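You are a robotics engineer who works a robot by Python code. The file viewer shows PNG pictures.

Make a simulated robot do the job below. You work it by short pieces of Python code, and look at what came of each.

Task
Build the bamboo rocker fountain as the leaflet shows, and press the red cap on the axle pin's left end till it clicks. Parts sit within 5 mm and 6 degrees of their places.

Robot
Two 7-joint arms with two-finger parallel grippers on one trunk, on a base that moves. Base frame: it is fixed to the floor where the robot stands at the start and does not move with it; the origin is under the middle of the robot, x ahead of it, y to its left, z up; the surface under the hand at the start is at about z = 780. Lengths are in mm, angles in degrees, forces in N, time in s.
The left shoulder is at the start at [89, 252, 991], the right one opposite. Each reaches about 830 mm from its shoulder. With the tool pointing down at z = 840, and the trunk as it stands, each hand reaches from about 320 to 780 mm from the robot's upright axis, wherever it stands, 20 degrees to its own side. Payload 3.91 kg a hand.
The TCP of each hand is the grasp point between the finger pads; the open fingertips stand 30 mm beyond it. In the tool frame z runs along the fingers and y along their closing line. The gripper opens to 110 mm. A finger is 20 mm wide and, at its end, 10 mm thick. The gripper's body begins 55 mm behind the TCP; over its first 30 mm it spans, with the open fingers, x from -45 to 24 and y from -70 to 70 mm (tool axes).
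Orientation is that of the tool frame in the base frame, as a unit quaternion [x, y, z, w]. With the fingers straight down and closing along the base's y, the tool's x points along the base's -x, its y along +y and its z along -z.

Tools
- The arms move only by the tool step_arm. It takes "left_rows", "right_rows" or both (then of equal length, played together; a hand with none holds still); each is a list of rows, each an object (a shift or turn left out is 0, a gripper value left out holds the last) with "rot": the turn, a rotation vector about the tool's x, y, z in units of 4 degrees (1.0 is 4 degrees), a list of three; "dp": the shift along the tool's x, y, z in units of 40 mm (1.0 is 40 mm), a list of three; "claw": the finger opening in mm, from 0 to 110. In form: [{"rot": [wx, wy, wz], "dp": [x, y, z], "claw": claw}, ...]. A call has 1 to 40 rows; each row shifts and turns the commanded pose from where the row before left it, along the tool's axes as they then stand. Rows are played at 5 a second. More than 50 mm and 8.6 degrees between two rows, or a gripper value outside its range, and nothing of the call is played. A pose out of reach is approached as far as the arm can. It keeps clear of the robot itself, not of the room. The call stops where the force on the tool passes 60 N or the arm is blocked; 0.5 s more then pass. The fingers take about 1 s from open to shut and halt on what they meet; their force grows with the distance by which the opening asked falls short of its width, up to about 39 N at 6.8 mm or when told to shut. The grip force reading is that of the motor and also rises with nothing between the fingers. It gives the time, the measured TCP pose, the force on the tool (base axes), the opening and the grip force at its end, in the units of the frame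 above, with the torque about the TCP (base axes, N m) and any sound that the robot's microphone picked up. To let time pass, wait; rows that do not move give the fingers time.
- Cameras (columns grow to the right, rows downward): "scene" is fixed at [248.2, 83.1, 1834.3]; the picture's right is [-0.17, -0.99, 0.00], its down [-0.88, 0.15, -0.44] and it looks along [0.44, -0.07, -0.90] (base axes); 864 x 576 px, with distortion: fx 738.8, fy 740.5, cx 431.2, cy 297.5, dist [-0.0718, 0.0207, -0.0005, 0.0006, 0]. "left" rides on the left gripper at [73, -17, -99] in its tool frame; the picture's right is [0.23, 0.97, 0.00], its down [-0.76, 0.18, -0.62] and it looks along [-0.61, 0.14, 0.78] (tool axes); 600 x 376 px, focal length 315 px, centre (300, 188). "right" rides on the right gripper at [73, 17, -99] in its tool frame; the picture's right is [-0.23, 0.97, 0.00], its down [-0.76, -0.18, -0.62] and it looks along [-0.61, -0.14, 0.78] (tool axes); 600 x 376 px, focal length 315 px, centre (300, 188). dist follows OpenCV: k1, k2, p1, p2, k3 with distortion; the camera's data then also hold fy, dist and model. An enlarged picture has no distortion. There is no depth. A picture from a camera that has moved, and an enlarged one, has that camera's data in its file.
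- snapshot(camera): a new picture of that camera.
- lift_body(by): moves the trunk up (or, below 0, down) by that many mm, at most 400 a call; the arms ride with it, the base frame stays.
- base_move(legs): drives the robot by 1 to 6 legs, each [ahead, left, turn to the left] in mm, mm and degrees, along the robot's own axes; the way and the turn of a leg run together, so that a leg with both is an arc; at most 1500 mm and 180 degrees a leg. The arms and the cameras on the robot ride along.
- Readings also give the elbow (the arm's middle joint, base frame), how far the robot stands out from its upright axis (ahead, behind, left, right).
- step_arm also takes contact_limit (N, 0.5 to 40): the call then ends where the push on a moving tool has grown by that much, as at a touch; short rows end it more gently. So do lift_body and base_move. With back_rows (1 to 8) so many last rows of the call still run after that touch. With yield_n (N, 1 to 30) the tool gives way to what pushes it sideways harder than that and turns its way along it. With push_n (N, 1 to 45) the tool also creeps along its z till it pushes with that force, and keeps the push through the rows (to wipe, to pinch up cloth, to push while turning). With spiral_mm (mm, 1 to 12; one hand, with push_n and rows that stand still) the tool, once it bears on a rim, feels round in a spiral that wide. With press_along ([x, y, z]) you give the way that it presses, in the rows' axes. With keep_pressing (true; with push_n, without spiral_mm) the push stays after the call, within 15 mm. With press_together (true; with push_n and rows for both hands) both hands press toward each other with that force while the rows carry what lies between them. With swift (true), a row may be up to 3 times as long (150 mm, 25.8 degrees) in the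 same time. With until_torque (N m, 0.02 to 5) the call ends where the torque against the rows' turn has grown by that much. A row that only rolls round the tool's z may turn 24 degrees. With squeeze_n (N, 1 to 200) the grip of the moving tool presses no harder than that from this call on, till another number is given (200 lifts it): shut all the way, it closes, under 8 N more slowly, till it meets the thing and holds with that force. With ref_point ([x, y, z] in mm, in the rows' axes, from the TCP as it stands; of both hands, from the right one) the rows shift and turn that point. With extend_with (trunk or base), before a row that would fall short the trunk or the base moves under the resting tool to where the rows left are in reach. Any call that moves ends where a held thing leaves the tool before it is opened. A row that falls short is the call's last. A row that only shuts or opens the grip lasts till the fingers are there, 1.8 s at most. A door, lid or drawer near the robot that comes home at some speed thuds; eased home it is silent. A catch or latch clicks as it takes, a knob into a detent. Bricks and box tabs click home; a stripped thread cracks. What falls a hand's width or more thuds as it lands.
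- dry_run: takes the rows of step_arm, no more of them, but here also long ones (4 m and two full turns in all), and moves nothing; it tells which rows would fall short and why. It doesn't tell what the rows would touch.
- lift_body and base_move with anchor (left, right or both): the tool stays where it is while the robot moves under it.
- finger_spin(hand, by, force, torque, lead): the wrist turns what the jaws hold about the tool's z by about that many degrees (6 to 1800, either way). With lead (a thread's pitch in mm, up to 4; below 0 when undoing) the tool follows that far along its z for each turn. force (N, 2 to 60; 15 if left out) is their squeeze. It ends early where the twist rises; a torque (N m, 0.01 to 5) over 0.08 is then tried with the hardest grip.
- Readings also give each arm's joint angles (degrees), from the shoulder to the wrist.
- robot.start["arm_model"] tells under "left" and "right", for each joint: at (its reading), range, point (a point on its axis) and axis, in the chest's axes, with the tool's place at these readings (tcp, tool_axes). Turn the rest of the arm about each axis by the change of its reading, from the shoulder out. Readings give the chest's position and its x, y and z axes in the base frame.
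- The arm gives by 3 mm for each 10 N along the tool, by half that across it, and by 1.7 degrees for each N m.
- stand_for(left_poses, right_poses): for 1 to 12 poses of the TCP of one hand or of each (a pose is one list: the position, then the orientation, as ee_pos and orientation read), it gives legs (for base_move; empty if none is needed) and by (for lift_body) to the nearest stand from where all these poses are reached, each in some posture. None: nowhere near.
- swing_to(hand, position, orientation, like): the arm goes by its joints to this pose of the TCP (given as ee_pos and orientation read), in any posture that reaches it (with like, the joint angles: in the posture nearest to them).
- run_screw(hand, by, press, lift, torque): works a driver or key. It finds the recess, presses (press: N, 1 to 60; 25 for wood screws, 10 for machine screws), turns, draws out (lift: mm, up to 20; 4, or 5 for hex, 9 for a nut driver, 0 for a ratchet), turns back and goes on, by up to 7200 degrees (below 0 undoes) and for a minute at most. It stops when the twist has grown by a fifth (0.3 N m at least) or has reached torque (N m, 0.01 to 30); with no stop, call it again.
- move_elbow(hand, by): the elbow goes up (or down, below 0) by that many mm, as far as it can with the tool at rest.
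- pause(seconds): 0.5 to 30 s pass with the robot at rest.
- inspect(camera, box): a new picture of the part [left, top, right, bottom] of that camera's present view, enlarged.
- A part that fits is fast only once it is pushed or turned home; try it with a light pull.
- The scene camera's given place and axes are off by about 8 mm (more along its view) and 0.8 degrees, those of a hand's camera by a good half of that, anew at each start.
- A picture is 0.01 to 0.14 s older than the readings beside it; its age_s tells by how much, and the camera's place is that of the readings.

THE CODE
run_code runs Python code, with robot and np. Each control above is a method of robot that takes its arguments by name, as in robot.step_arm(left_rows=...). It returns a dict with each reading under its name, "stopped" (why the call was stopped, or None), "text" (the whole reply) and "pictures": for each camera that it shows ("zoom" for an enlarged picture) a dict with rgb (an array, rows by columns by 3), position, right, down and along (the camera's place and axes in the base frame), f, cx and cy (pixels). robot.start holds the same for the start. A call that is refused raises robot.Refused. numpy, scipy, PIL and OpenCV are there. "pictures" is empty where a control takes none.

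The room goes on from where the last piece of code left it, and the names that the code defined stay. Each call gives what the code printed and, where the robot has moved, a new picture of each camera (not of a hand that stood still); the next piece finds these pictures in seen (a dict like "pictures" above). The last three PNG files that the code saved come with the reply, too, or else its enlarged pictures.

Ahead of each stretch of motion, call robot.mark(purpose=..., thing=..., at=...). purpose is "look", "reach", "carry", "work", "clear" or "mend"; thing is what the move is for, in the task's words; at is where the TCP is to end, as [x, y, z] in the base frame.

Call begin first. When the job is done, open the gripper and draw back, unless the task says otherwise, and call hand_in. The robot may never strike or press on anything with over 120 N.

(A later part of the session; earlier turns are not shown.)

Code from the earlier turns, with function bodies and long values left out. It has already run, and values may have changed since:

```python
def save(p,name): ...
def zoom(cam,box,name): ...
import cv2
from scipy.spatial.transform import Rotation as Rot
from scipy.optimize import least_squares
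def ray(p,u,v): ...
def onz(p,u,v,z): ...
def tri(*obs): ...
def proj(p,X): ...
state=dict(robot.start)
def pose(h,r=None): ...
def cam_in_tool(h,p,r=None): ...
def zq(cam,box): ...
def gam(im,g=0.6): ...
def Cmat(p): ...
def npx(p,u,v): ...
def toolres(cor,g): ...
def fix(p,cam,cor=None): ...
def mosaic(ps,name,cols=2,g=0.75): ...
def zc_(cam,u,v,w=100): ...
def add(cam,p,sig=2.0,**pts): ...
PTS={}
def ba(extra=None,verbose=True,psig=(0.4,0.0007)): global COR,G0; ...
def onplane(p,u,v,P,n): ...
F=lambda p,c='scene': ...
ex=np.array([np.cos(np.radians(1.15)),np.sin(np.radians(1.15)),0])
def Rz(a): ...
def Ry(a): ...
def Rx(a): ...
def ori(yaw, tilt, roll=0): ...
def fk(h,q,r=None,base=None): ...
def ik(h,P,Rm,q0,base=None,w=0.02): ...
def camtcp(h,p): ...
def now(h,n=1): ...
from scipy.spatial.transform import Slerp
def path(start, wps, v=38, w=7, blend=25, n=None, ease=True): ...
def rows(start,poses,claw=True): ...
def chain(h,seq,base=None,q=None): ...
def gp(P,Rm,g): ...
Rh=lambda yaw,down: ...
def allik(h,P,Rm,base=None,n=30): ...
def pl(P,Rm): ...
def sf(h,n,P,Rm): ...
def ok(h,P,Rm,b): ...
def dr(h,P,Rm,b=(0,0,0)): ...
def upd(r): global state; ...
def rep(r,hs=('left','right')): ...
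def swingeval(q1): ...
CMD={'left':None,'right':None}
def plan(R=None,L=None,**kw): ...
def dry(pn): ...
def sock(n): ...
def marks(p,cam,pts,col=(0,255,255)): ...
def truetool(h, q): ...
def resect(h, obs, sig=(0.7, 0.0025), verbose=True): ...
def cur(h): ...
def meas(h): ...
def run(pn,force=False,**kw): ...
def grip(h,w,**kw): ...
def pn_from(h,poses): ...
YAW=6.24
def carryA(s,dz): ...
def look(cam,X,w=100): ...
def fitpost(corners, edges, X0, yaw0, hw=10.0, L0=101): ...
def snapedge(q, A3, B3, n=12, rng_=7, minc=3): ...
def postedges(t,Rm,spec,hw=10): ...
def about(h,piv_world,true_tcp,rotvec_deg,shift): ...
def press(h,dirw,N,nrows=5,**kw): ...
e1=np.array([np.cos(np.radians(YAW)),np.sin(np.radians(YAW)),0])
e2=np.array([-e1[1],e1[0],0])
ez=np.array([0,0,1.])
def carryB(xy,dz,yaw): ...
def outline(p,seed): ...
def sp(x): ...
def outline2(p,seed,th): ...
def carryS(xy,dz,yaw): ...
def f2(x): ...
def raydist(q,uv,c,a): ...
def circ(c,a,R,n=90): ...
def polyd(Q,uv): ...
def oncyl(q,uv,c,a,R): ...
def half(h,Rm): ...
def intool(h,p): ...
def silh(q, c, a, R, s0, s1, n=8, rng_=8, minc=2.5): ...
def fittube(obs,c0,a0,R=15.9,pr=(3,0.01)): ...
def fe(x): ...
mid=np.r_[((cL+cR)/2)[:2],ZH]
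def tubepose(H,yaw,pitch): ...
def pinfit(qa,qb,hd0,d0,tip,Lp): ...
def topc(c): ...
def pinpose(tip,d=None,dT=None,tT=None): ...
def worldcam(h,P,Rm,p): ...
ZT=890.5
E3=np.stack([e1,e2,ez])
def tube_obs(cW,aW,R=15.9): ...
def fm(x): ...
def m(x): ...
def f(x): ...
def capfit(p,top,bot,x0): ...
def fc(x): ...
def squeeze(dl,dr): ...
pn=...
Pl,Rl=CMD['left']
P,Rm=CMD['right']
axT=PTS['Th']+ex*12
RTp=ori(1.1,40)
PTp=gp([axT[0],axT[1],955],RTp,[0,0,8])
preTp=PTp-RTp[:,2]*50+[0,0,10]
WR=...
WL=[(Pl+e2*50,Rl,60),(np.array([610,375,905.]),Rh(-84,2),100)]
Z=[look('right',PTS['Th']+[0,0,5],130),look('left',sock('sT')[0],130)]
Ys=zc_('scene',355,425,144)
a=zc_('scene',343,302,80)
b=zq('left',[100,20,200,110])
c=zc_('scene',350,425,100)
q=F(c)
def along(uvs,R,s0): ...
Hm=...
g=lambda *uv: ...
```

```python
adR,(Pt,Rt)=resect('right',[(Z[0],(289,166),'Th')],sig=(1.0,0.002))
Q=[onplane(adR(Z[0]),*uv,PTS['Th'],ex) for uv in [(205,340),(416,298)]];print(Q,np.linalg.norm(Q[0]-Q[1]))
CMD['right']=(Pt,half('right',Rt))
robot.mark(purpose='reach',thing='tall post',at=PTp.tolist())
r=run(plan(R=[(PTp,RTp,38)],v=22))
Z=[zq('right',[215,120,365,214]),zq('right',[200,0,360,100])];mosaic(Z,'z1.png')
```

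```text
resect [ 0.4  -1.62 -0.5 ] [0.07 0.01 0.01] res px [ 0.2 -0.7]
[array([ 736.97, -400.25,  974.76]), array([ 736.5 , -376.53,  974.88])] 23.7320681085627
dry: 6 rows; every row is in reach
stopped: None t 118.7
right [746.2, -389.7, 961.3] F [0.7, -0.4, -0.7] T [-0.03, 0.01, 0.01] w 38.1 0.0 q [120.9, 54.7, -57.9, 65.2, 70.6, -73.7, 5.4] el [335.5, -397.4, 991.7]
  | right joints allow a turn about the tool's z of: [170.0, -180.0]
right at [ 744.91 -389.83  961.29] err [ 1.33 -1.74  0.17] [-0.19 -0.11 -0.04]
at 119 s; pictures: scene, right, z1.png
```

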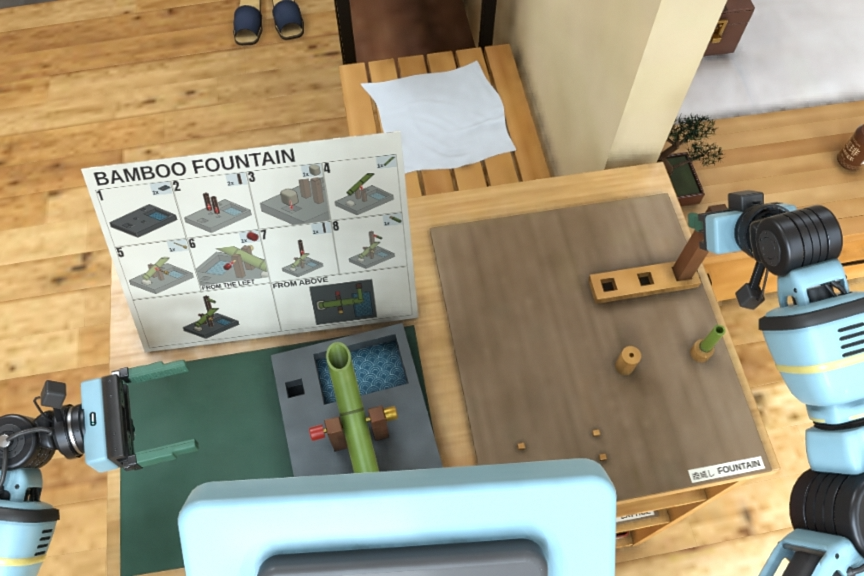

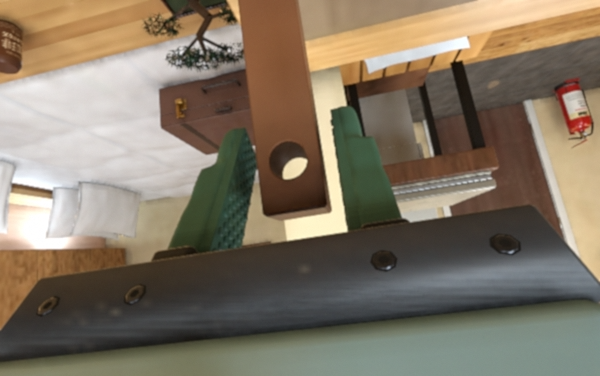

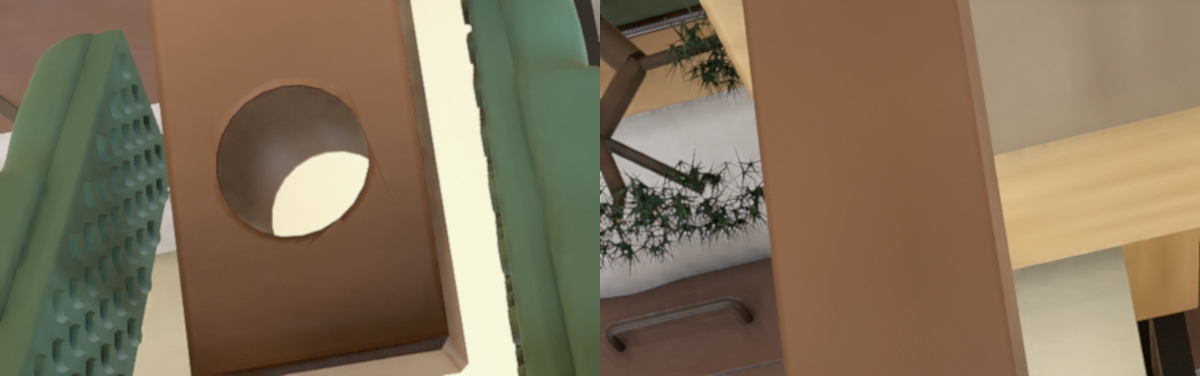

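```python
adR,(Pt,Rt)=resect('right',[(Z[0],(293,160),'Th'),(Z[0],(450,336),Q[1])],sig=(1.0,0.002))
o=Rt.T@(axT-Pt);print('axis at hole height in tool',o)
P,Rm=CMD['right'];P1=P+Rm@[0,o[1],0]
r=run(pn_from('right',[(P1,Rm,30),(P1,Rm,22),(P1,Rm,0),(P1,Rm,0)]))
P0T=Pt+Rt@[0,o[1],0];R0T=half('right',Rt);CMD['right']=(P0T,R0T)
yawT=np.degrees(np.arctan2(-R0T[0,1],R0T[1,1]));print(yawT)
cT_=sock('sT')[0]
def carryT(xy,dz,yaw):
    Q=Rz(yaw);return np.array([xy[0],xy[1],axT[2]+dz])+Q@(P0T-axT),Q@R0T
dy=YAW+90-yawT
WT=[carryT(axT,30,0),carryT([735,-330],60,5),carryT([720,0],62,60),carryT([722,150],58,90),carryT([700,222],52,dy),carryT(cT_,44,dy),carryT(cT_,33,dy)]
dry(plan(R=WT+[carryT(cT_,-6,dy)],blend=18));chain('right',[(str(i),*w) for i,w in enumerate(WT)])
```

```text
resect [ 0.35 -1.02  0.28] [0.03 0.01 0.01] res px [ 1.1 -0.3 -0.9 -0.1]
axis at hole height in tool [-1.23  1.39  6.3 ]
dry: 4 rows; every row is in reach
stopped: None t 119.5
right [746.7, -387.9, 961.4] F [-0.2, -0.4, 0.2] T [-0.01, 0.01, -0.02] w 23.7 38.6 q [120.9, 54.6, -57.9, 65.3, 70.5, -73.8, 5.7] el [339.1, -396.0, 992.0]
  | right joints allow a turn about the tool's z of: [170.0, -180.0]
right at [ 746.1  -388.69  961.28] err [ 2.54 -1.98  0.15] [-0.11 -0.18 -0.01]
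1.0437637422990451
dry: 23 rows; right hand would fall short: row 17, 18, 19 (row 17: the arm is stretched; short by 4.0 mm and 1.0 degrees; another posture of the arm reaches the last pose; with extend_with the robot looks for a place from which the rows are in reach)
right 0 [124.  54. -58.  64.  70. -77.   5.] err 0.0 elbow [ 342. -393. 1004.]
right 1 [126.  53. -57.  72.  72. -82.   9.] err 0.0 elbow [ 345. -390. 1012.]
right 2 [126.  25. -56.  68.  90. -84. -18.] err 0.0 elbow [ 435. -258. 1013.]
right 3 [139. -10. -54.  11.  96. -92. -64.] err 2.9 elbow [ 434.  -57. 1082.]
right 4 [138. -17. -55.  11.  97. -89. -63.] err 12.5 elbow [ 423.  -21. 1078.]
right 5 [128.  -4. -56.  47.  96. -87. -43.] err 0.0 elbow [ 451.  -91. 1026.]
right 6 [127.  -3. -57.  49.  96. -87. -42.] err 0.0 elbow [ 452.  -94. 1018.]
at 120 s; pictures: scene, right
```

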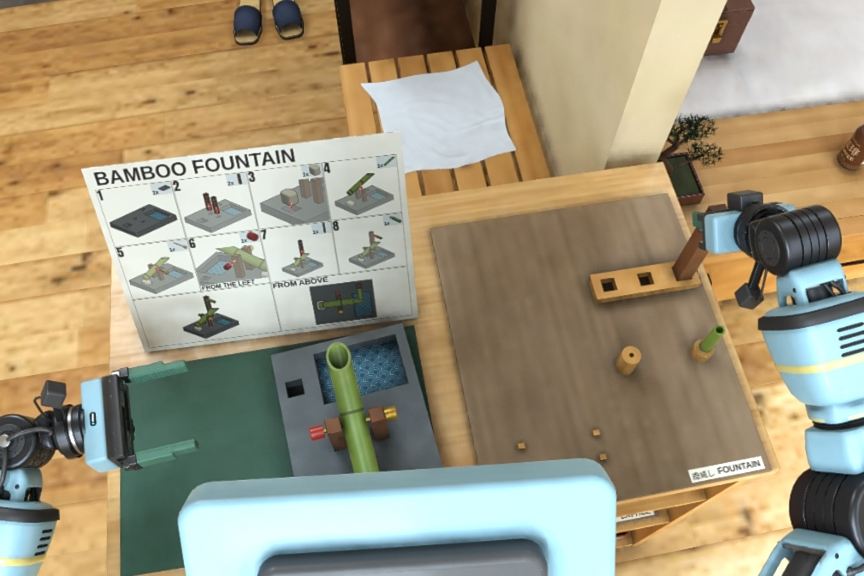

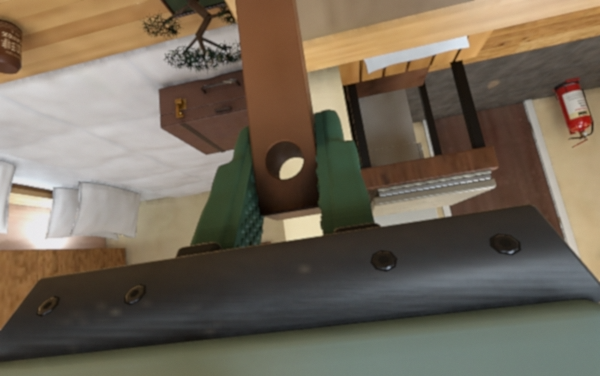

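```python
WT=[carryT(axT,30,0),carryT([730,-330],75,4),carryT([640,-20],150,62),carryT([612,125],152,dy-3),carryT([618,203],146,dy),carryT([645,223],90,dy),carryT(cT_,33,dy)]
okk=dry(plan(R=WT+[carryT(cT_,-6,dy)],blend=18))
footT=R0T.T@(np.array([axT[0],axT[1],788.])-P0T)
print([np.round(p+R_@footT).astype(int).tolist() for p,R_,c in path(cur('right'),WT,blend=18)])
if okk:
    robot.mark(purpose='carry',thing='tall post',at=carryT(cT_,1,dy)[0].tolist())
    r=run(plan(R=WT,blend=18))
    H=[look('left',cT_+[0,0,14],110),look('left',cT_+[0,0,55],260)];mosaic(H,'z1.png');Hs=look('scene',cT_+[0,0,60],144);save(Hs,'z2.png')
```

```text
dry: 25 rows; every row is in reach
[[749, -388, 795], [748, -384, 816], [740, -361, 839], [731, -332, 860], [721, -298, 871], [711, -263, 879], [701, -228, 888], [691, -192, 896], [680, -157, 905], [670, -122, 913], [660, -87, 922], [649, -52, 930], [640, -17, 937], [633, 16, 938], [627, 49, 939], [620, 81, 939], [614, 114, 940], [614, 150, 938], [617, 186, 935], [626, 209, 916], [641, 220, 884], [647, 223, 851], [648, 224, 828], [648, 224, 821]]
dry: 24 rows; every row is in reach
stopped: None t 124.9
right [648.5, 220.0, 996.0] F [-0.6, -0.2, -0.3] T [-0.01, 0.0, 0.0] w 23.7 38.6 q [128.0, -3.7, -57.6, 48.0, 97.1, -85.9, -42.8] el [448.0, -91.6, 1018.8]
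  | right joints allow a turn about the tool's z of: [220.0, -120.0]
right at [647.92 220.69 995.31] err [-0.77  1.78  2.08] [-0.1  -0.17 -0.27]
at 125 s; pictures: scene, right, z1.png, z2.png
```

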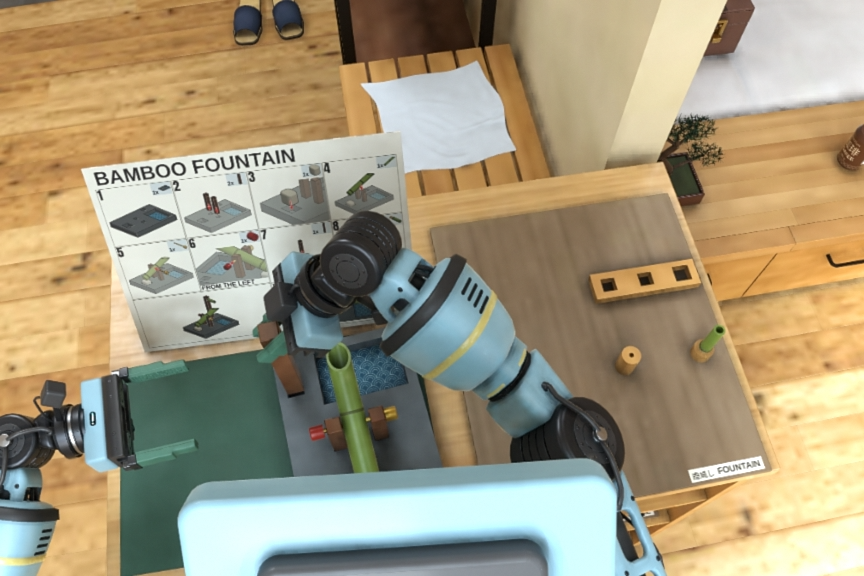

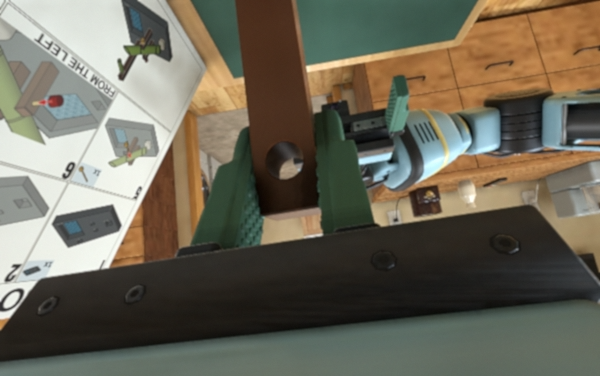

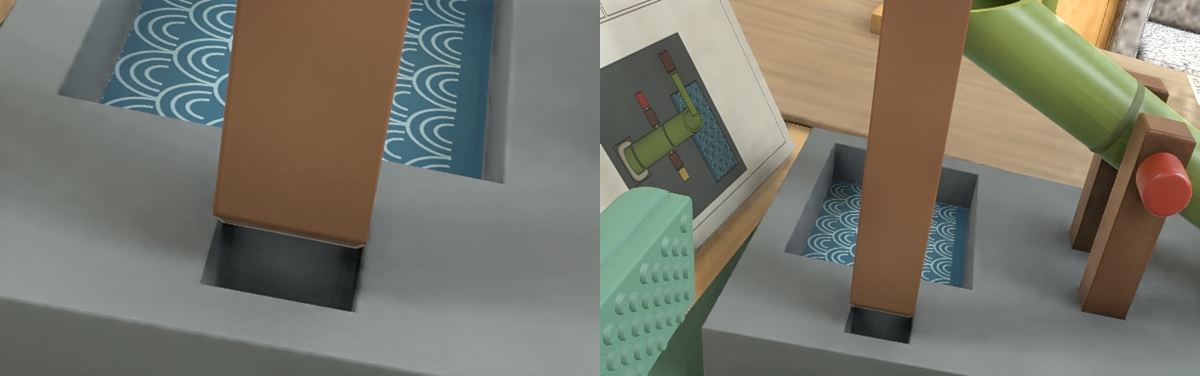

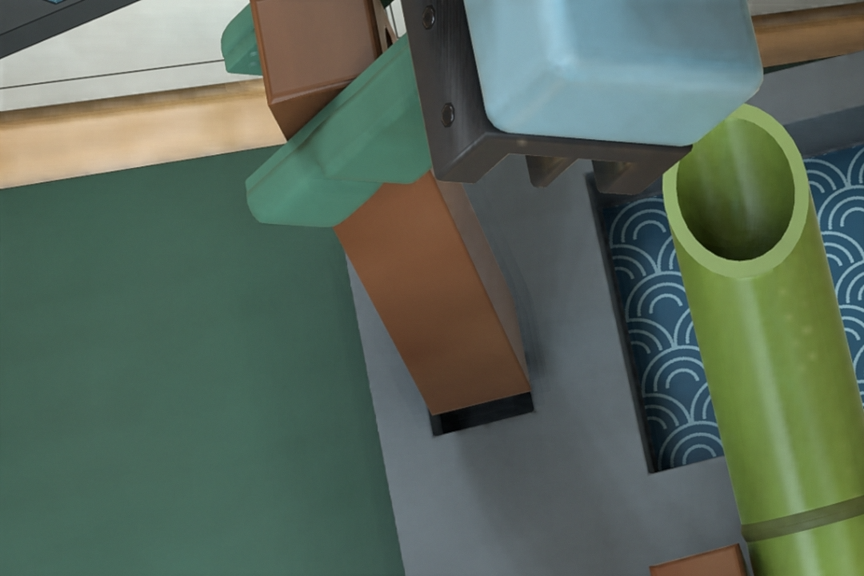

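```python
adL,_=resect('left',[(H[0],(356,312),'sTnl'),(H[0],(201,285),'sTfl'),(H[0],(503,183),'pnl'),(H[1],(380,174),'pnr'),(H[1],(526,319),'sLnl'),(H[1],(479,311),'sLfl')],sig=(1.2,0.005))
Sq=F(Hs);print(proj(Sq,np.array([PTS['sTnl'],PTS['sTnr'],PTS['pnl']])))
cs=[(adL(H[0]),(367,244),(-1,1,0)),(adL(H[0]),(213,215),(1,1,0)),(Sq,(432,416),(-1,1,0)),(Sq,(532,392),(-1,-1,0)),(Sq,(270,108),(-1,1,1))]
tT,RTq=fitpost(cs,[(adL(H[1]),(370,2),(-1,1)),(adL(H[1]),(282,2),(1,1))],cT_+[0,0,13],YAW,hw=12,L0=185.3)
E_=postedges(tT,RTq,[(adL(H[0]),(-1,1),3,38),(adL(H[0]),(1,1),3,38),(adL(H[1]),(-1,1),30,95),(adL(H[1]),(1,1),30,95),(Sq,(-1,1),5,105)],hw=12)
tT,RTq=fitpost(cs,E_,cT_+[0,0,13],YAW,hw=12,L0=185.3);print(tT-cT_)
```

```text
resect [ 0.07  0.05 -0.22] [-0.1  -0.02  0.1 ] res px [-1.   0.   0.6 -0.7 -0.2  0.1 -1.5  0.2  0.1  1.2  2.7  0.5]
[[433.73 436.71]
 [535.11 411.1 ]
 [649.05 474.21]]
foot [648.24 222.46 822.3 ] rot [-0.11  0.14  0.29] L 185.0 sd [0.22 0.35 0.31] [0.17 0.22 0.87] 
res [-0.3 -0.4 -0.7 -0.3  0.3  1.7 -0.1  0.2  0.  -0.  -0.4  0.4]
foot [648.27 222.45 822.27] rot [-0.04 -0.    0.2 ] L 186.0 sd [0.17 0.26 0.28] [0.15 0.16 0.83] 
res [-0.7 -0.2 -0.9 -0.6  0.2  1.6 -0.1  0.3  0.3 -0.1 -0.  -0.6 -0.5 -0.6 -0.7 -0.3  0.1  0.2  0.4  0.3  0.1  0.5  0.4 -0.6  0.1  0.2 -0.4 -0.5 -0.1  0.5  0.4
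 -0.5 -0.3  0.1  0.2  0.3  0.4 -1.8  0.7  0.4  0.4  0.1  0.1  0.1]
[ 0.1  -1.43 12.05]
at 125 s; pictures: none, as the robot has not moved
```

```python
P1,R1=CMD['right'];P1=P1+[-0.1,1.4,0]
ps=[(P1+[0,0,-z],R1,0) for z in (3,6,9,12,16,20,24,28,31,34,37,39)]
z0=meas('right')[0][2]
r=run(pn_from('right',ps),contact_limit=10)
print('went down',z0-meas('right')[0][2])
H=[look('left',cT_+[0,0,14],110),look('left',cT_+[0,0,55],260)];mosaic(H,'z1.png')
```

```text
dry: 12 rows; every row is in reach
stopped: stopped in row 12 (right hand): the force on the tool changed by as much as was asked; the commanded pose now lies on the row's line, as far along as the tool got t 127.9
right [649.0, 221.2, 963.2] F [0.0, 1.3, -0.1] T [0.21, 0.13, 0.02] w 23.7 38.3 q [124.1, -2.7, -57.8, 50.5, 95.5, -84.1, -43.3] el [451.5, -98.7, 999.8]
  | right joints allow a turn about the tool's z of: [220.0, -120.0]
  | stopped in row 12 (right hand): the force on the tool changed by as much as was asked; the commanded pose now lies on the row's line, as far along as the tool got
right at [649.26 221.17 962.83] err [0.67 0.87 8.6 ] [ 0.37  0.17 -0.13]
went down 32.48213712683321
at 128 s; pictures: scene, right, z1.png
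```

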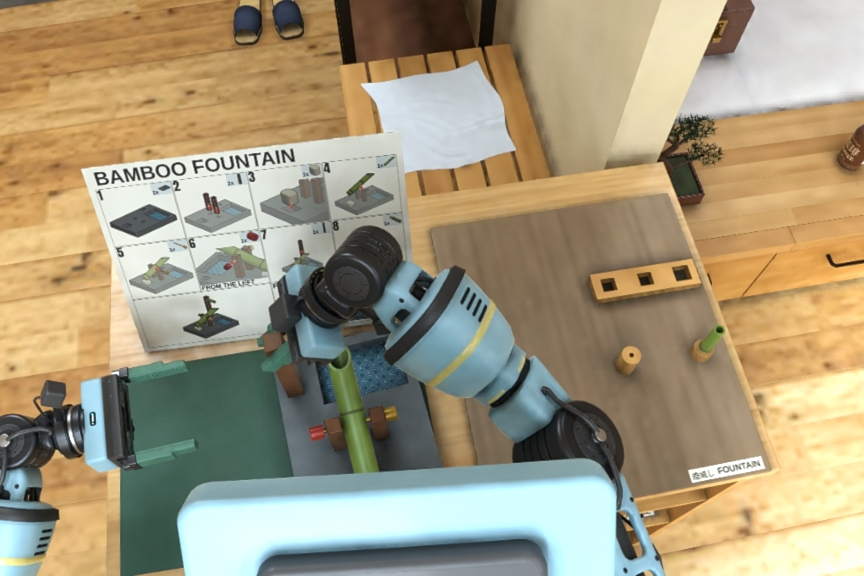

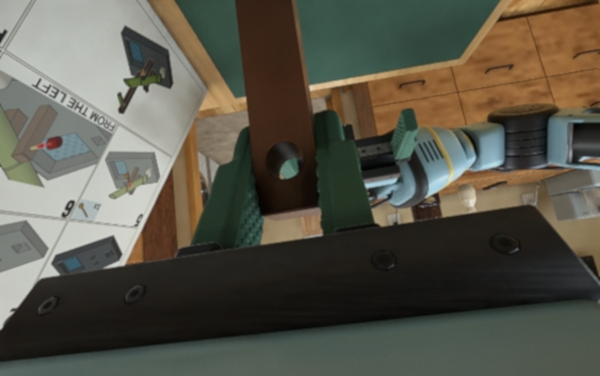

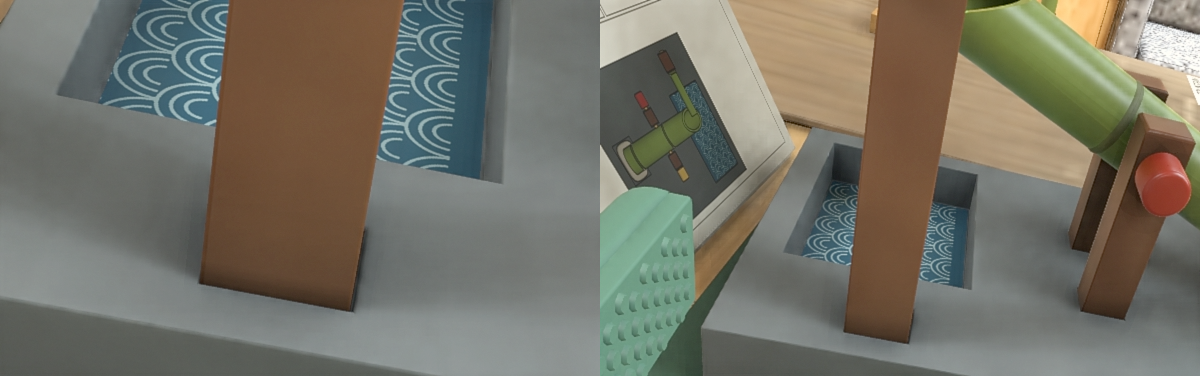

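```python
P,Rm=CMD['right']
robot.mark(purpose='work',thing='tall post',at=P.tolist())
r=run(pn_from('right',[(P+[0,0,-z],Rm,0) for z in (3.5,7,7,3.5,0)]))
robot.mark(purpose='clear',thing='tall post',at=(P-Rm[:,2]*55).tolist())
r=grip('right',42)
CMD['right']=(meas('right')[0],half('right',meas('right')[1]));P,Rm=CMD['right']
spx=np.array([PTS['spout'][0],PTS['spout'][1],0]);zs=PTS['spout'][2];print(PTS['spout'])
RSp=ori(15,10);PSp=gp(spx+[0,0,zs-28],RSp,[0,0,30]);preSp=PSp+[0,0,55]
WR=[(P-Rm[:,2]*50+ez*5,Rm),(P+[-5,-170,55],ori(80,33),40),(preSp+[-5,45,35],ori(20,11),36),(preSp,RSp,36)]
dry(plan(R=WR+[(PSp,RSp)],blend=20))
robot.mark(purpose='reach',thing='spout',at=PSp.tolist())
r=run(plan(R=WR,blend=20))
Z=[look('right',spx+[0,0,zs-8],110),look('right',spx+[0,0,815],110)];mosaic([marks(p,'right',['spout']) for p in Z],'z1.png',g=1)
Hs=look('scene',cT_+[0,0,90],144);save(Hs,'z2.png')
```

```text
dry: 5 rows; every row is in reach
stopped: None t 129.2
right [648.8, 221.6, 963.2] F [-2.0, 1.2, 0.4] T [0.23, 0.21, 0.06] w 23.7 37.9 q [124.1, -2.9, -57.7, 50.3, 95.3, -84.3, -43.4] el [450.7, -98.2, 998.5]
  | right joints allow a turn about the tool's z of: [220.0, -120.0]
right at [648.62 221.72 963.34] err [-0.64  0.55  0.51] [-0.24 -0.02  0.22]
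stopped: None t 129.9
right [649.4, 220.9, 962.7] F [0.8, 0.0, 0.0] T [-0.03, -0.01, -0.03] w 41.6 0.1 q [124.0, -2.7, -57.7, 50.8, 95.0, -84.2, -43.4] el [452.8, -98.5, 1000.1]
  | right joints allow a turn about the tool's z of: [220.0, -120.0]
[ 618.49 -380.83  871.38]
dry: 21 rows; every row is in reach
dry: 20 rows; every row is in reach
stopped: None t 134.2
right [614.6, -382.6, 931.1] F [-0.3, -0.5, 0.8] T [0.04, -0.01, 0.03] w 36.2 0.0 q [120.9, 62.3, -59.5, 76.8, 81.7, -104.5, -2.5] el [302.8, -424.8, 996.1]
  | right joints allow a turn about the tool's z of: [170.0, -170.0]
right at [ 613.63 -383.    931.26] err [ 0.17 -0.82  3.34] [ 0.02 -0.04  0.13]
at 134 s; pictures: scene, right, z1.png, z2.png
```

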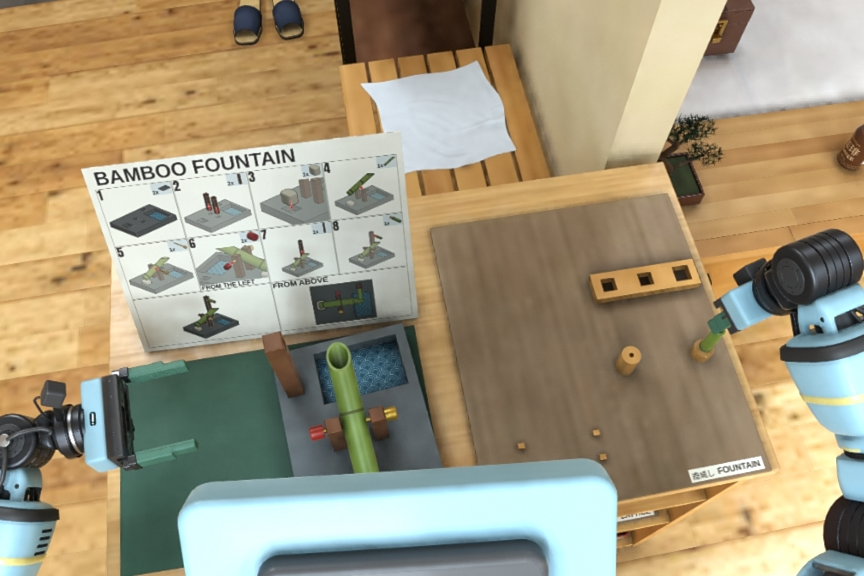

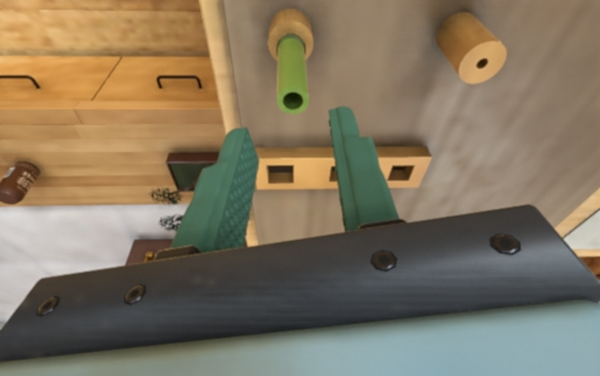

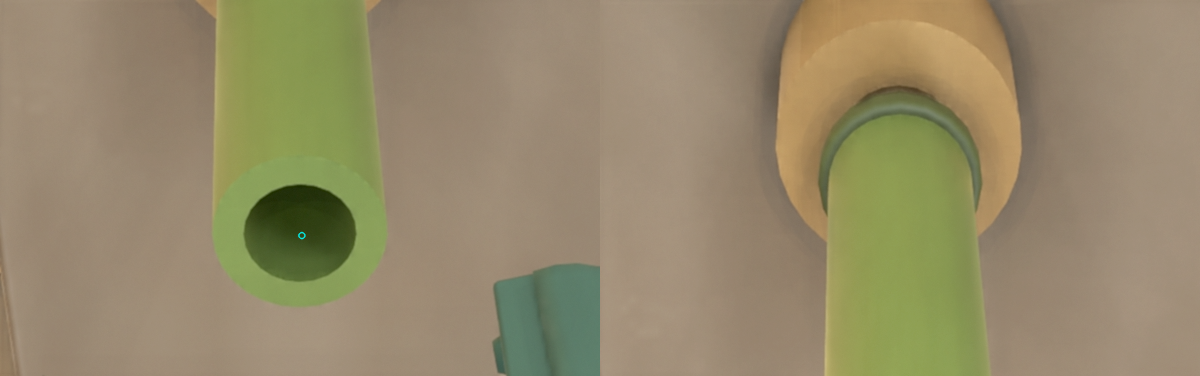

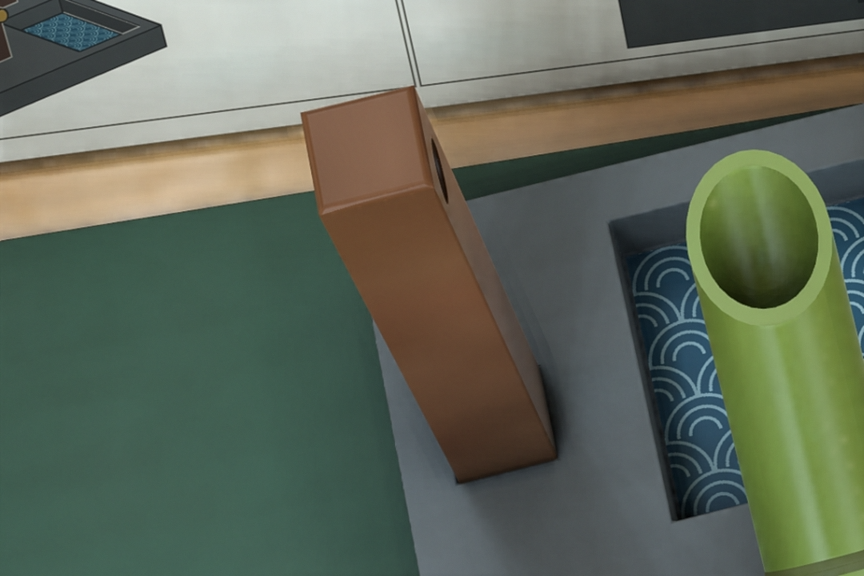

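```python
adR,(Pt,Rt)=resect('right',[(Z[0],(300,232),'spout')],sig=(1.0,0.002))
print('dia',np.linalg.norm(onz(adR(Z[0]),212,232,zs)-onz(adR(Z[0]),387,232,zs)),'holder top',onz(adR(Z[1]),299,140,807))
CMD['right']=(Pt,half('right',Rt))
r=run(plan(R=[(PSp+[0,0,20],RSp,32),(PSp,RSp,29)],v=18))
Z=[zq('right',[220,130,370,224]),zq('right',[225,40,365,128])];mosaic(Z,'z1.png')
```

```text
resect [0.11 0.24 0.07] [-0.01  0.    0.  ] res px [0.  0.1]
dia 17.10377432094605 holder top [ 616.37 -381.03  807.  ]
dry: 6 rows; every row is in reach
stopped: None t 135.7
right [614.4, -379.4, 870.8] F [0.2, 0.2, -0.2] T [-0.04, -0.01, -0.02] w 29.8 0.1 q [114.4, 64.9, -62.3, 80.5, 82.3, -96.1, -1.3] el [288.7, -429.3, 974.3]
  | right joints allow a turn about the tool's z of: [170.0, -170.0]
right at [ 614.24 -379.92  870.43] err [ 0.78  2.26 -2.5 ] [-0.04 -0.05  0.06]
at 136 s; pictures: scene, right, z1.png
```

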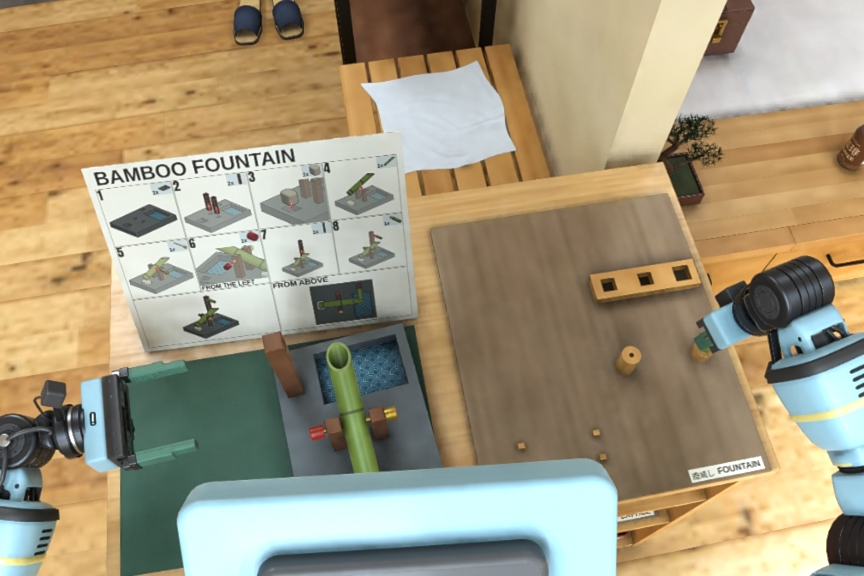

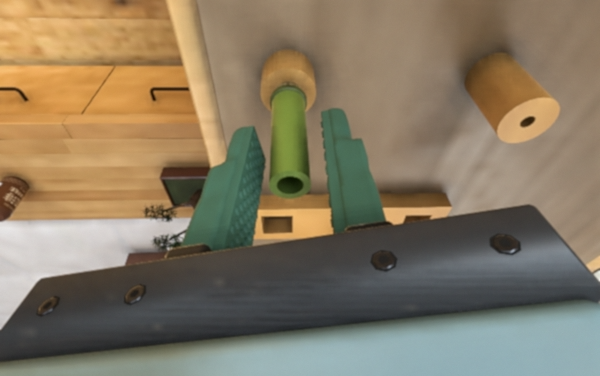

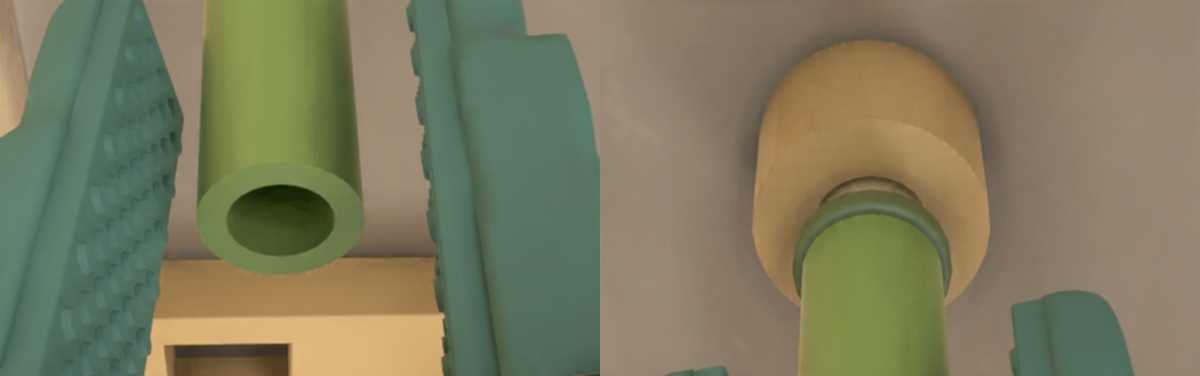

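```python
adR,(Pt,Rt)=resect('right',[(Z[0],(280,219),'spout')],sig=(1.0,0.002))
o=Rt.T@(PTS['spout']-Pt);o2=Rt.T@(onz(adR(Z[1]),271,228,807)-Pt);print('top in tool',o,'holder',o2)
P,Rm=CMD['right'];P1=P+Rm@[0,o[1]*0.8+o2[1]*0.2,0]
r=run(pn_from('right',[(P1,Rm,23),(P1,Rm,16),(P1,Rm,0),(P1,Rm,0)]))
assert 14.5<state['right_grip_width']<18
spT=o*[1,0,1];dS=Rt.T@(-ez)
CMD['right']=(Pt+P1-P,half('right',Rt));P,Rm=CMD['right']
HT=np.r_[(cT_-e2*12)[:2],957.6]
robot.mark(purpose='carry',thing='spout',at=(HT-e2*60).tolist())
r=run(plan(R=[(P+[0,0,45],Rm)],v=22))
U=[zq('right',[225,40,365,128]),zq('right',[220,130,370,224])];mosaic(U,'z1.png');Us=zc_('scene',712,340,72);save(Us,'z2.png')
```

```text
resect [-0.31  0.1  -0.01] [-0.   -0.01 -0.  ] res px [-0.1  0. ]
top in tool [-4.32 -1.17 -0.51] holder [ 8.02 -0.9  62.7 ]
dry: 4 rows; every row is in reach
stopped: None t 136.8
right [614.7, -380.3, 871.1] F [-0.6, 0.5, -0.1] T [0.01, 0.01, 0.01] w 15.6 38.9 q [114.4, 64.9, -62.2, 80.2, 82.3, -96.1, -1.5] el [288.7, -429.3, 974.3]
  | right joints allow a turn about the tool's z of: [170.0, -170.0]
right at [ 614.37 -381.1   870.81] err [ 0.62  2.16 -2.12] [-0.04 -0.07  0.14]
dry: 5 rows; every row is in reach
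stopped: None t 138.1
right [614.8, -379.4, 916.7] F [-0.5, 0.0, 0.2] T [0.03, 0.01, 0.02] w 15.6 38.9 q [119.2, 63.0, -60.3, 78.2, 82.0, -102.3, -1.8] el [297.2, -424.7, 988.3]
  | right joints allow a turn about the tool's z of: [170.0, -170.0]
right at [ 614.53 -379.81  916.37] err [0.07 2.05 1.24] [ 0.01 -0.06  0.07]
at 138 s; pictures: scene, right, z1.png, z2.png
```

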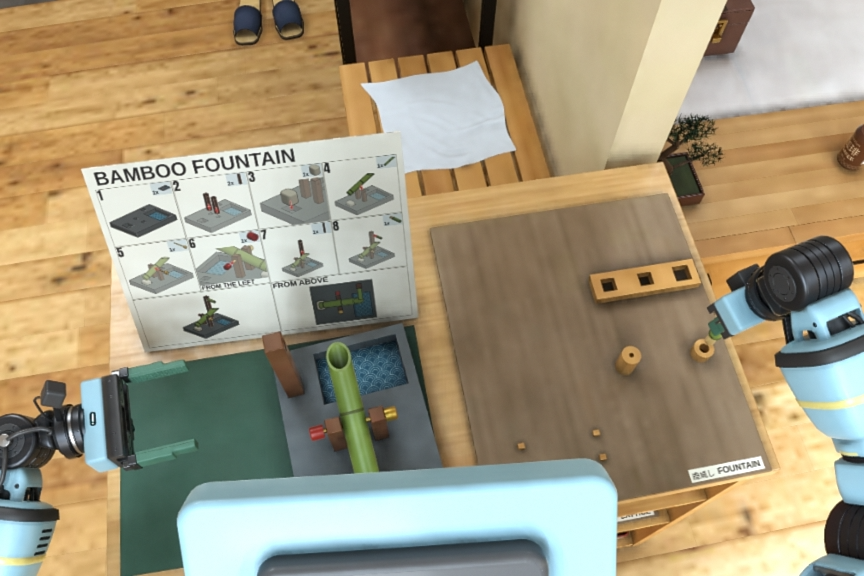

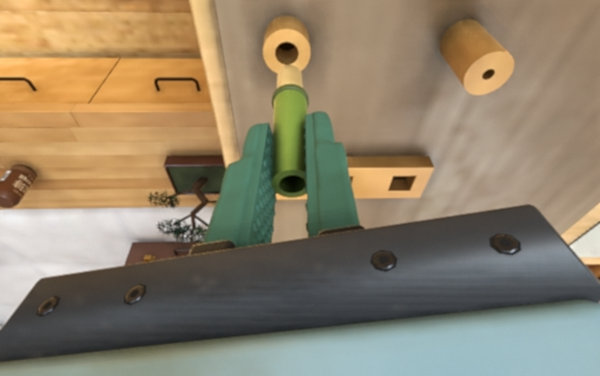

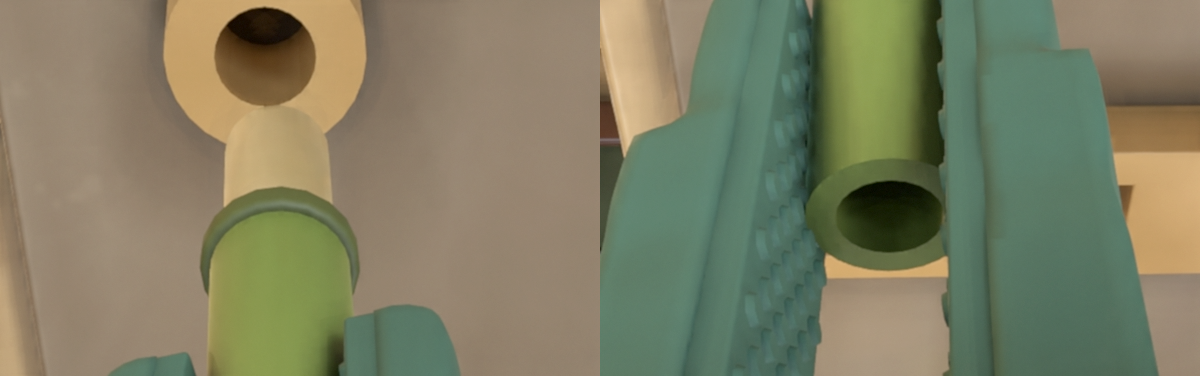

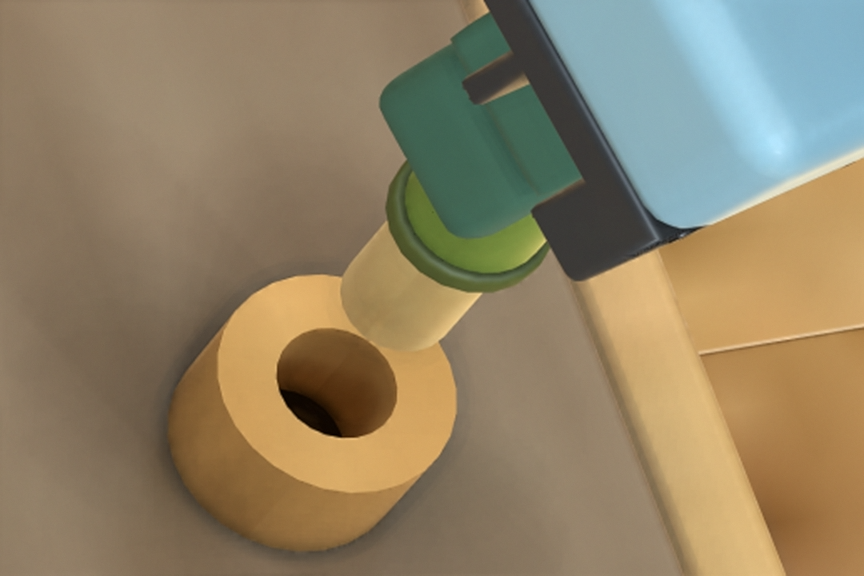

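```python
tipS=spT+dS*85.5
CMD['right']=(meas('right')[0],half('right',meas('right')[1]));P,Rm=CMD['right']
tgt=pinpose(HT-e2*14,dT=dS,tT=tipS)
Rmid=Slerp([0,1],Rot.from_matrix([Rm,tgt[1]]))(0.65).as_matrix()
WR=[(np.array([645,-140,990.]),Rmid),(tgt[0]-e2*70+ez*8,tgt[1]),tgt]
print([np.round(p+R_@tipS).astype(int).tolist() for p,R_,c in path(cur('right'),WR,blend=25)])
if dry(plan(R=WR+[pinpose(HT+e2*30,dT=dS,tT=tipS)],blend=25)):
    r=run(plan(R=WR,blend=25))
    V=[look('right',HT+ez*2,120),zq('right',[220,130,370,224])];mosaic(V,'z1.png');Vs=look('scene',HT-e2*30,100);save(Vs,'z2.png')
```

```text
[[618, -374, 833], [616, -359, 837], [612, -336, 843], [609, -311, 851], [607, -286, 859], [605, -260, 868], [603, -235, 877], [603, -209, 887], [603, -184, 898], [603, -158, 909], [605, -133, 920], [607, -108, 932], [611, -82, 943], [615, -53, 950], [621, -20, 953], [628, 12, 956], [635, 43, 959], [643, 74, 961], [651, 104, 964], [656, 136, 964], [654, 169, 961], [652, 191, 958], [651, 198, 958]]
dry: 24 rows; every row is in reach
dry: 23 rows; every row is in reach
stopped: None t 143.2
right [659.9, 113.4, 961.5] F [-0.4, 0.1, -0.3] T [-0.02, 0.03, -0.02] w 15.6 38.9 q [112.7, 23.4, -64.6, 68.2, 140.7, -60.5, 112.0] el [432.6, -246.7, 931.6]
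  | right joints allow a turn about the tool's z of: [70.0, -290.0]
right at [659.62 112.8  961.41] err [-0.53 -1.48 -0.35] [-0.18  0.2   0.17]
at 143 s; pictures: scene, right, z1.png, z2.png
```

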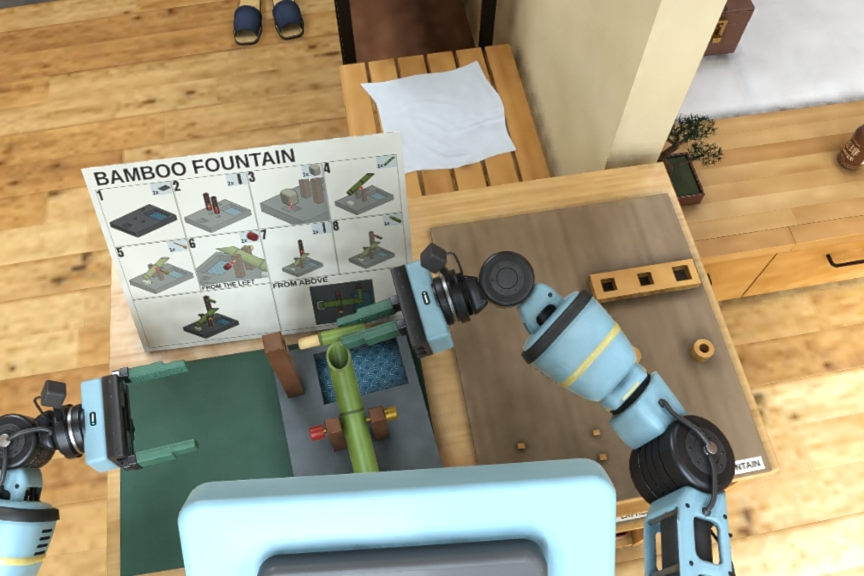

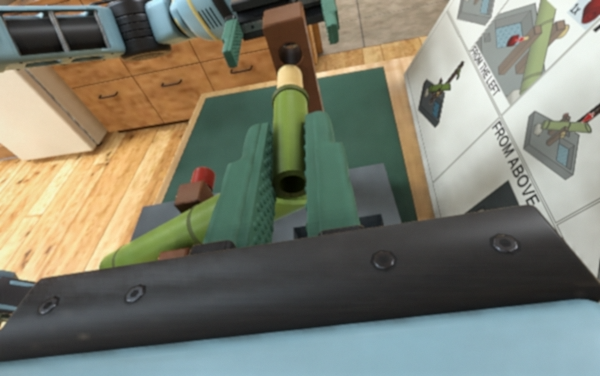

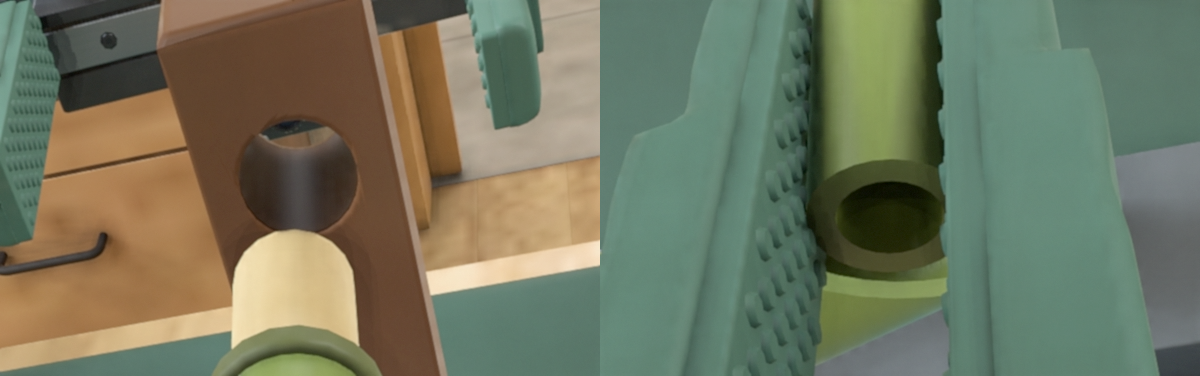

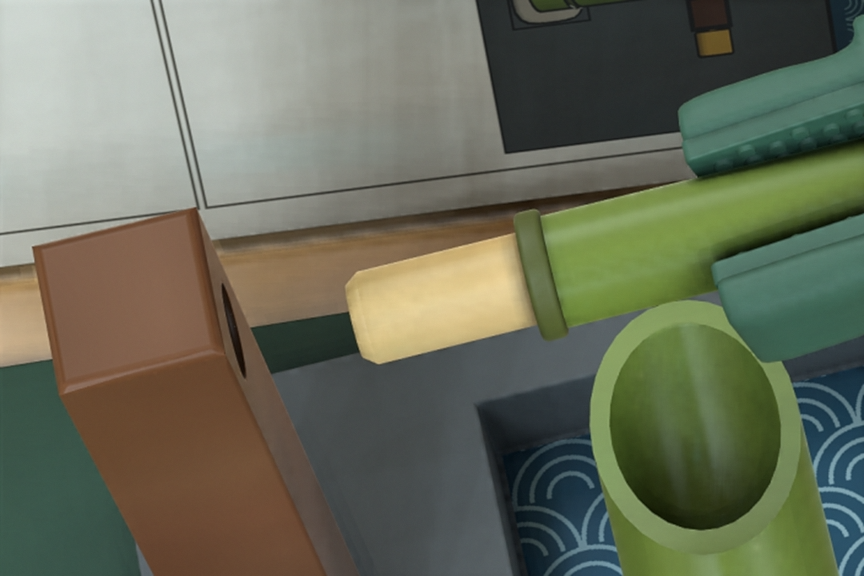

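```python
Sq=F(Vs);Rq=F(V[0],'right')
hW,e=tri((Rq,298,176),(Sq,234,331));print('hole',E3@(hW-HT),e)
adR,(Pt,Rt)=resect('right',[(V[0],(298,176),hW)],sig=(2,0.001));Rq=adR(V[0])
print('hole dia',np.linalg.norm(onplane(Rq,238,178,hW,e2)-onplane(Rq,358,172,hW,e2)))
print('post top',[np.round(E3@(onz(Sq,*uv,976.2)-np.r_[cT_[:2],976.2]),2) for uv in [(33,247),(196,207),(226,353),(61,396)]])
def m(x):
    a=e2+x[3]*e1+x[4]*ez;return hW+E3.T@x[:3],a/np.linalg.norm(a)
d0=E3@Rt@dS
def f(x):
    c,a=m(x);R=x[5];r=[(abs(raydist(Sq,uv,c,a))-R)/0.15 for uv in [(360,271),(512,234),(381,364),(534,327)]]
    r+=[(abs(raydist(Rq,uv,c,a))-R)/0.12 for uv in [(233,300),(232,340),(355,295),(358,335)]]
    Q=proj(Rq,circ(c,a,R));r+=[polyd(Q,uv)/1.5 for uv in [(293,230),(252,245),(335,243)]]
    Q=proj(Sq,circ(c,a,R));r+=[polyd(Q,uv)/2 for uv in [(358,271),(379,364)]]
    r+=[(abs(raydist(Sq,uv,c,a))-8.5)/0.3 for uv in [(545,213),(700,180),(570,327),(860,143)]]
    r+=[(x[3]-d0[0])/0.008,(x[4]-d0[2])/0.008];return r
s=least_squares(f,[0,-17,0,0,0,7.],x_scale='jac');print(s.x[:3],np.degrees(s.x[3:5]),s.x[5],np.round(s.fun,1));print('by hand',E3@(Pt+Rt@tipS-hW),np.degrees(d0))
SO=s.x.copy()
```

```text
hole [-0.35 -0.17  3.32] [0.5, 0.5]
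resect [-0.36  0.31  0.12] [-0. -0. -0.] res px [-0.  0.]
hole dia 14.458425943062592
post top [array([12.51, 11.88,  0.  ]), array([ 12.65, -11.89,   0.  ]), array([-11.08, -12.11,   0.  ]), array([-11.54,  11.74,   0.  ])]
[ -1.63 -18.84  -3.84] [0.16 0.29] 6.9995821857056475 [-1.1 -0.2  1.   0.6 -0.8 -1.1 -0.6 -0.   0.7  0.5  1.6  1.2  1.1  1.2 -0.5 -0.6 -0.9  1.1  0.9]
by hand [ -1.58 -15.97  -4.14] [-0.32 57.29 -0.12]
at 143 s; pictures: none, as the robot has not moved
```

```python
P,Rm=CMD['right'];P1=P+E3.T@[1.6,14,3.8]
r=run(plan(R=[(P1-e2*4,Rm),(P1,Rm)],v=8,blend=3))
V=[look('right',hW+ez*2,120)];Vs=look('scene',HT-e2*20,100)
save(V[0],'z1.png');save(Vs,'z2.png')
```

```text
dry: 5 rows; every row is in reach
stopped: None t 144.4
right [661.3, 128.3, 964.6] F [1.0, 0.4, -0.5] T [-0.02, -0.03, -0.01] w 15.6 38.3 q [113.3, 21.4, -64.7, 67.0, 140.0, -59.9, 112.5] el [436.4, -233.9, 935.8]
  | right joints allow a turn about the tool's z of: [70.0, -290.0]
right at [660.09 127.76 965.04] err [-0.13 -0.61 -0.53] [-0.15  0.13  0.16]
at 144 s; pictures: scene, right, z1.png, z2.png
```

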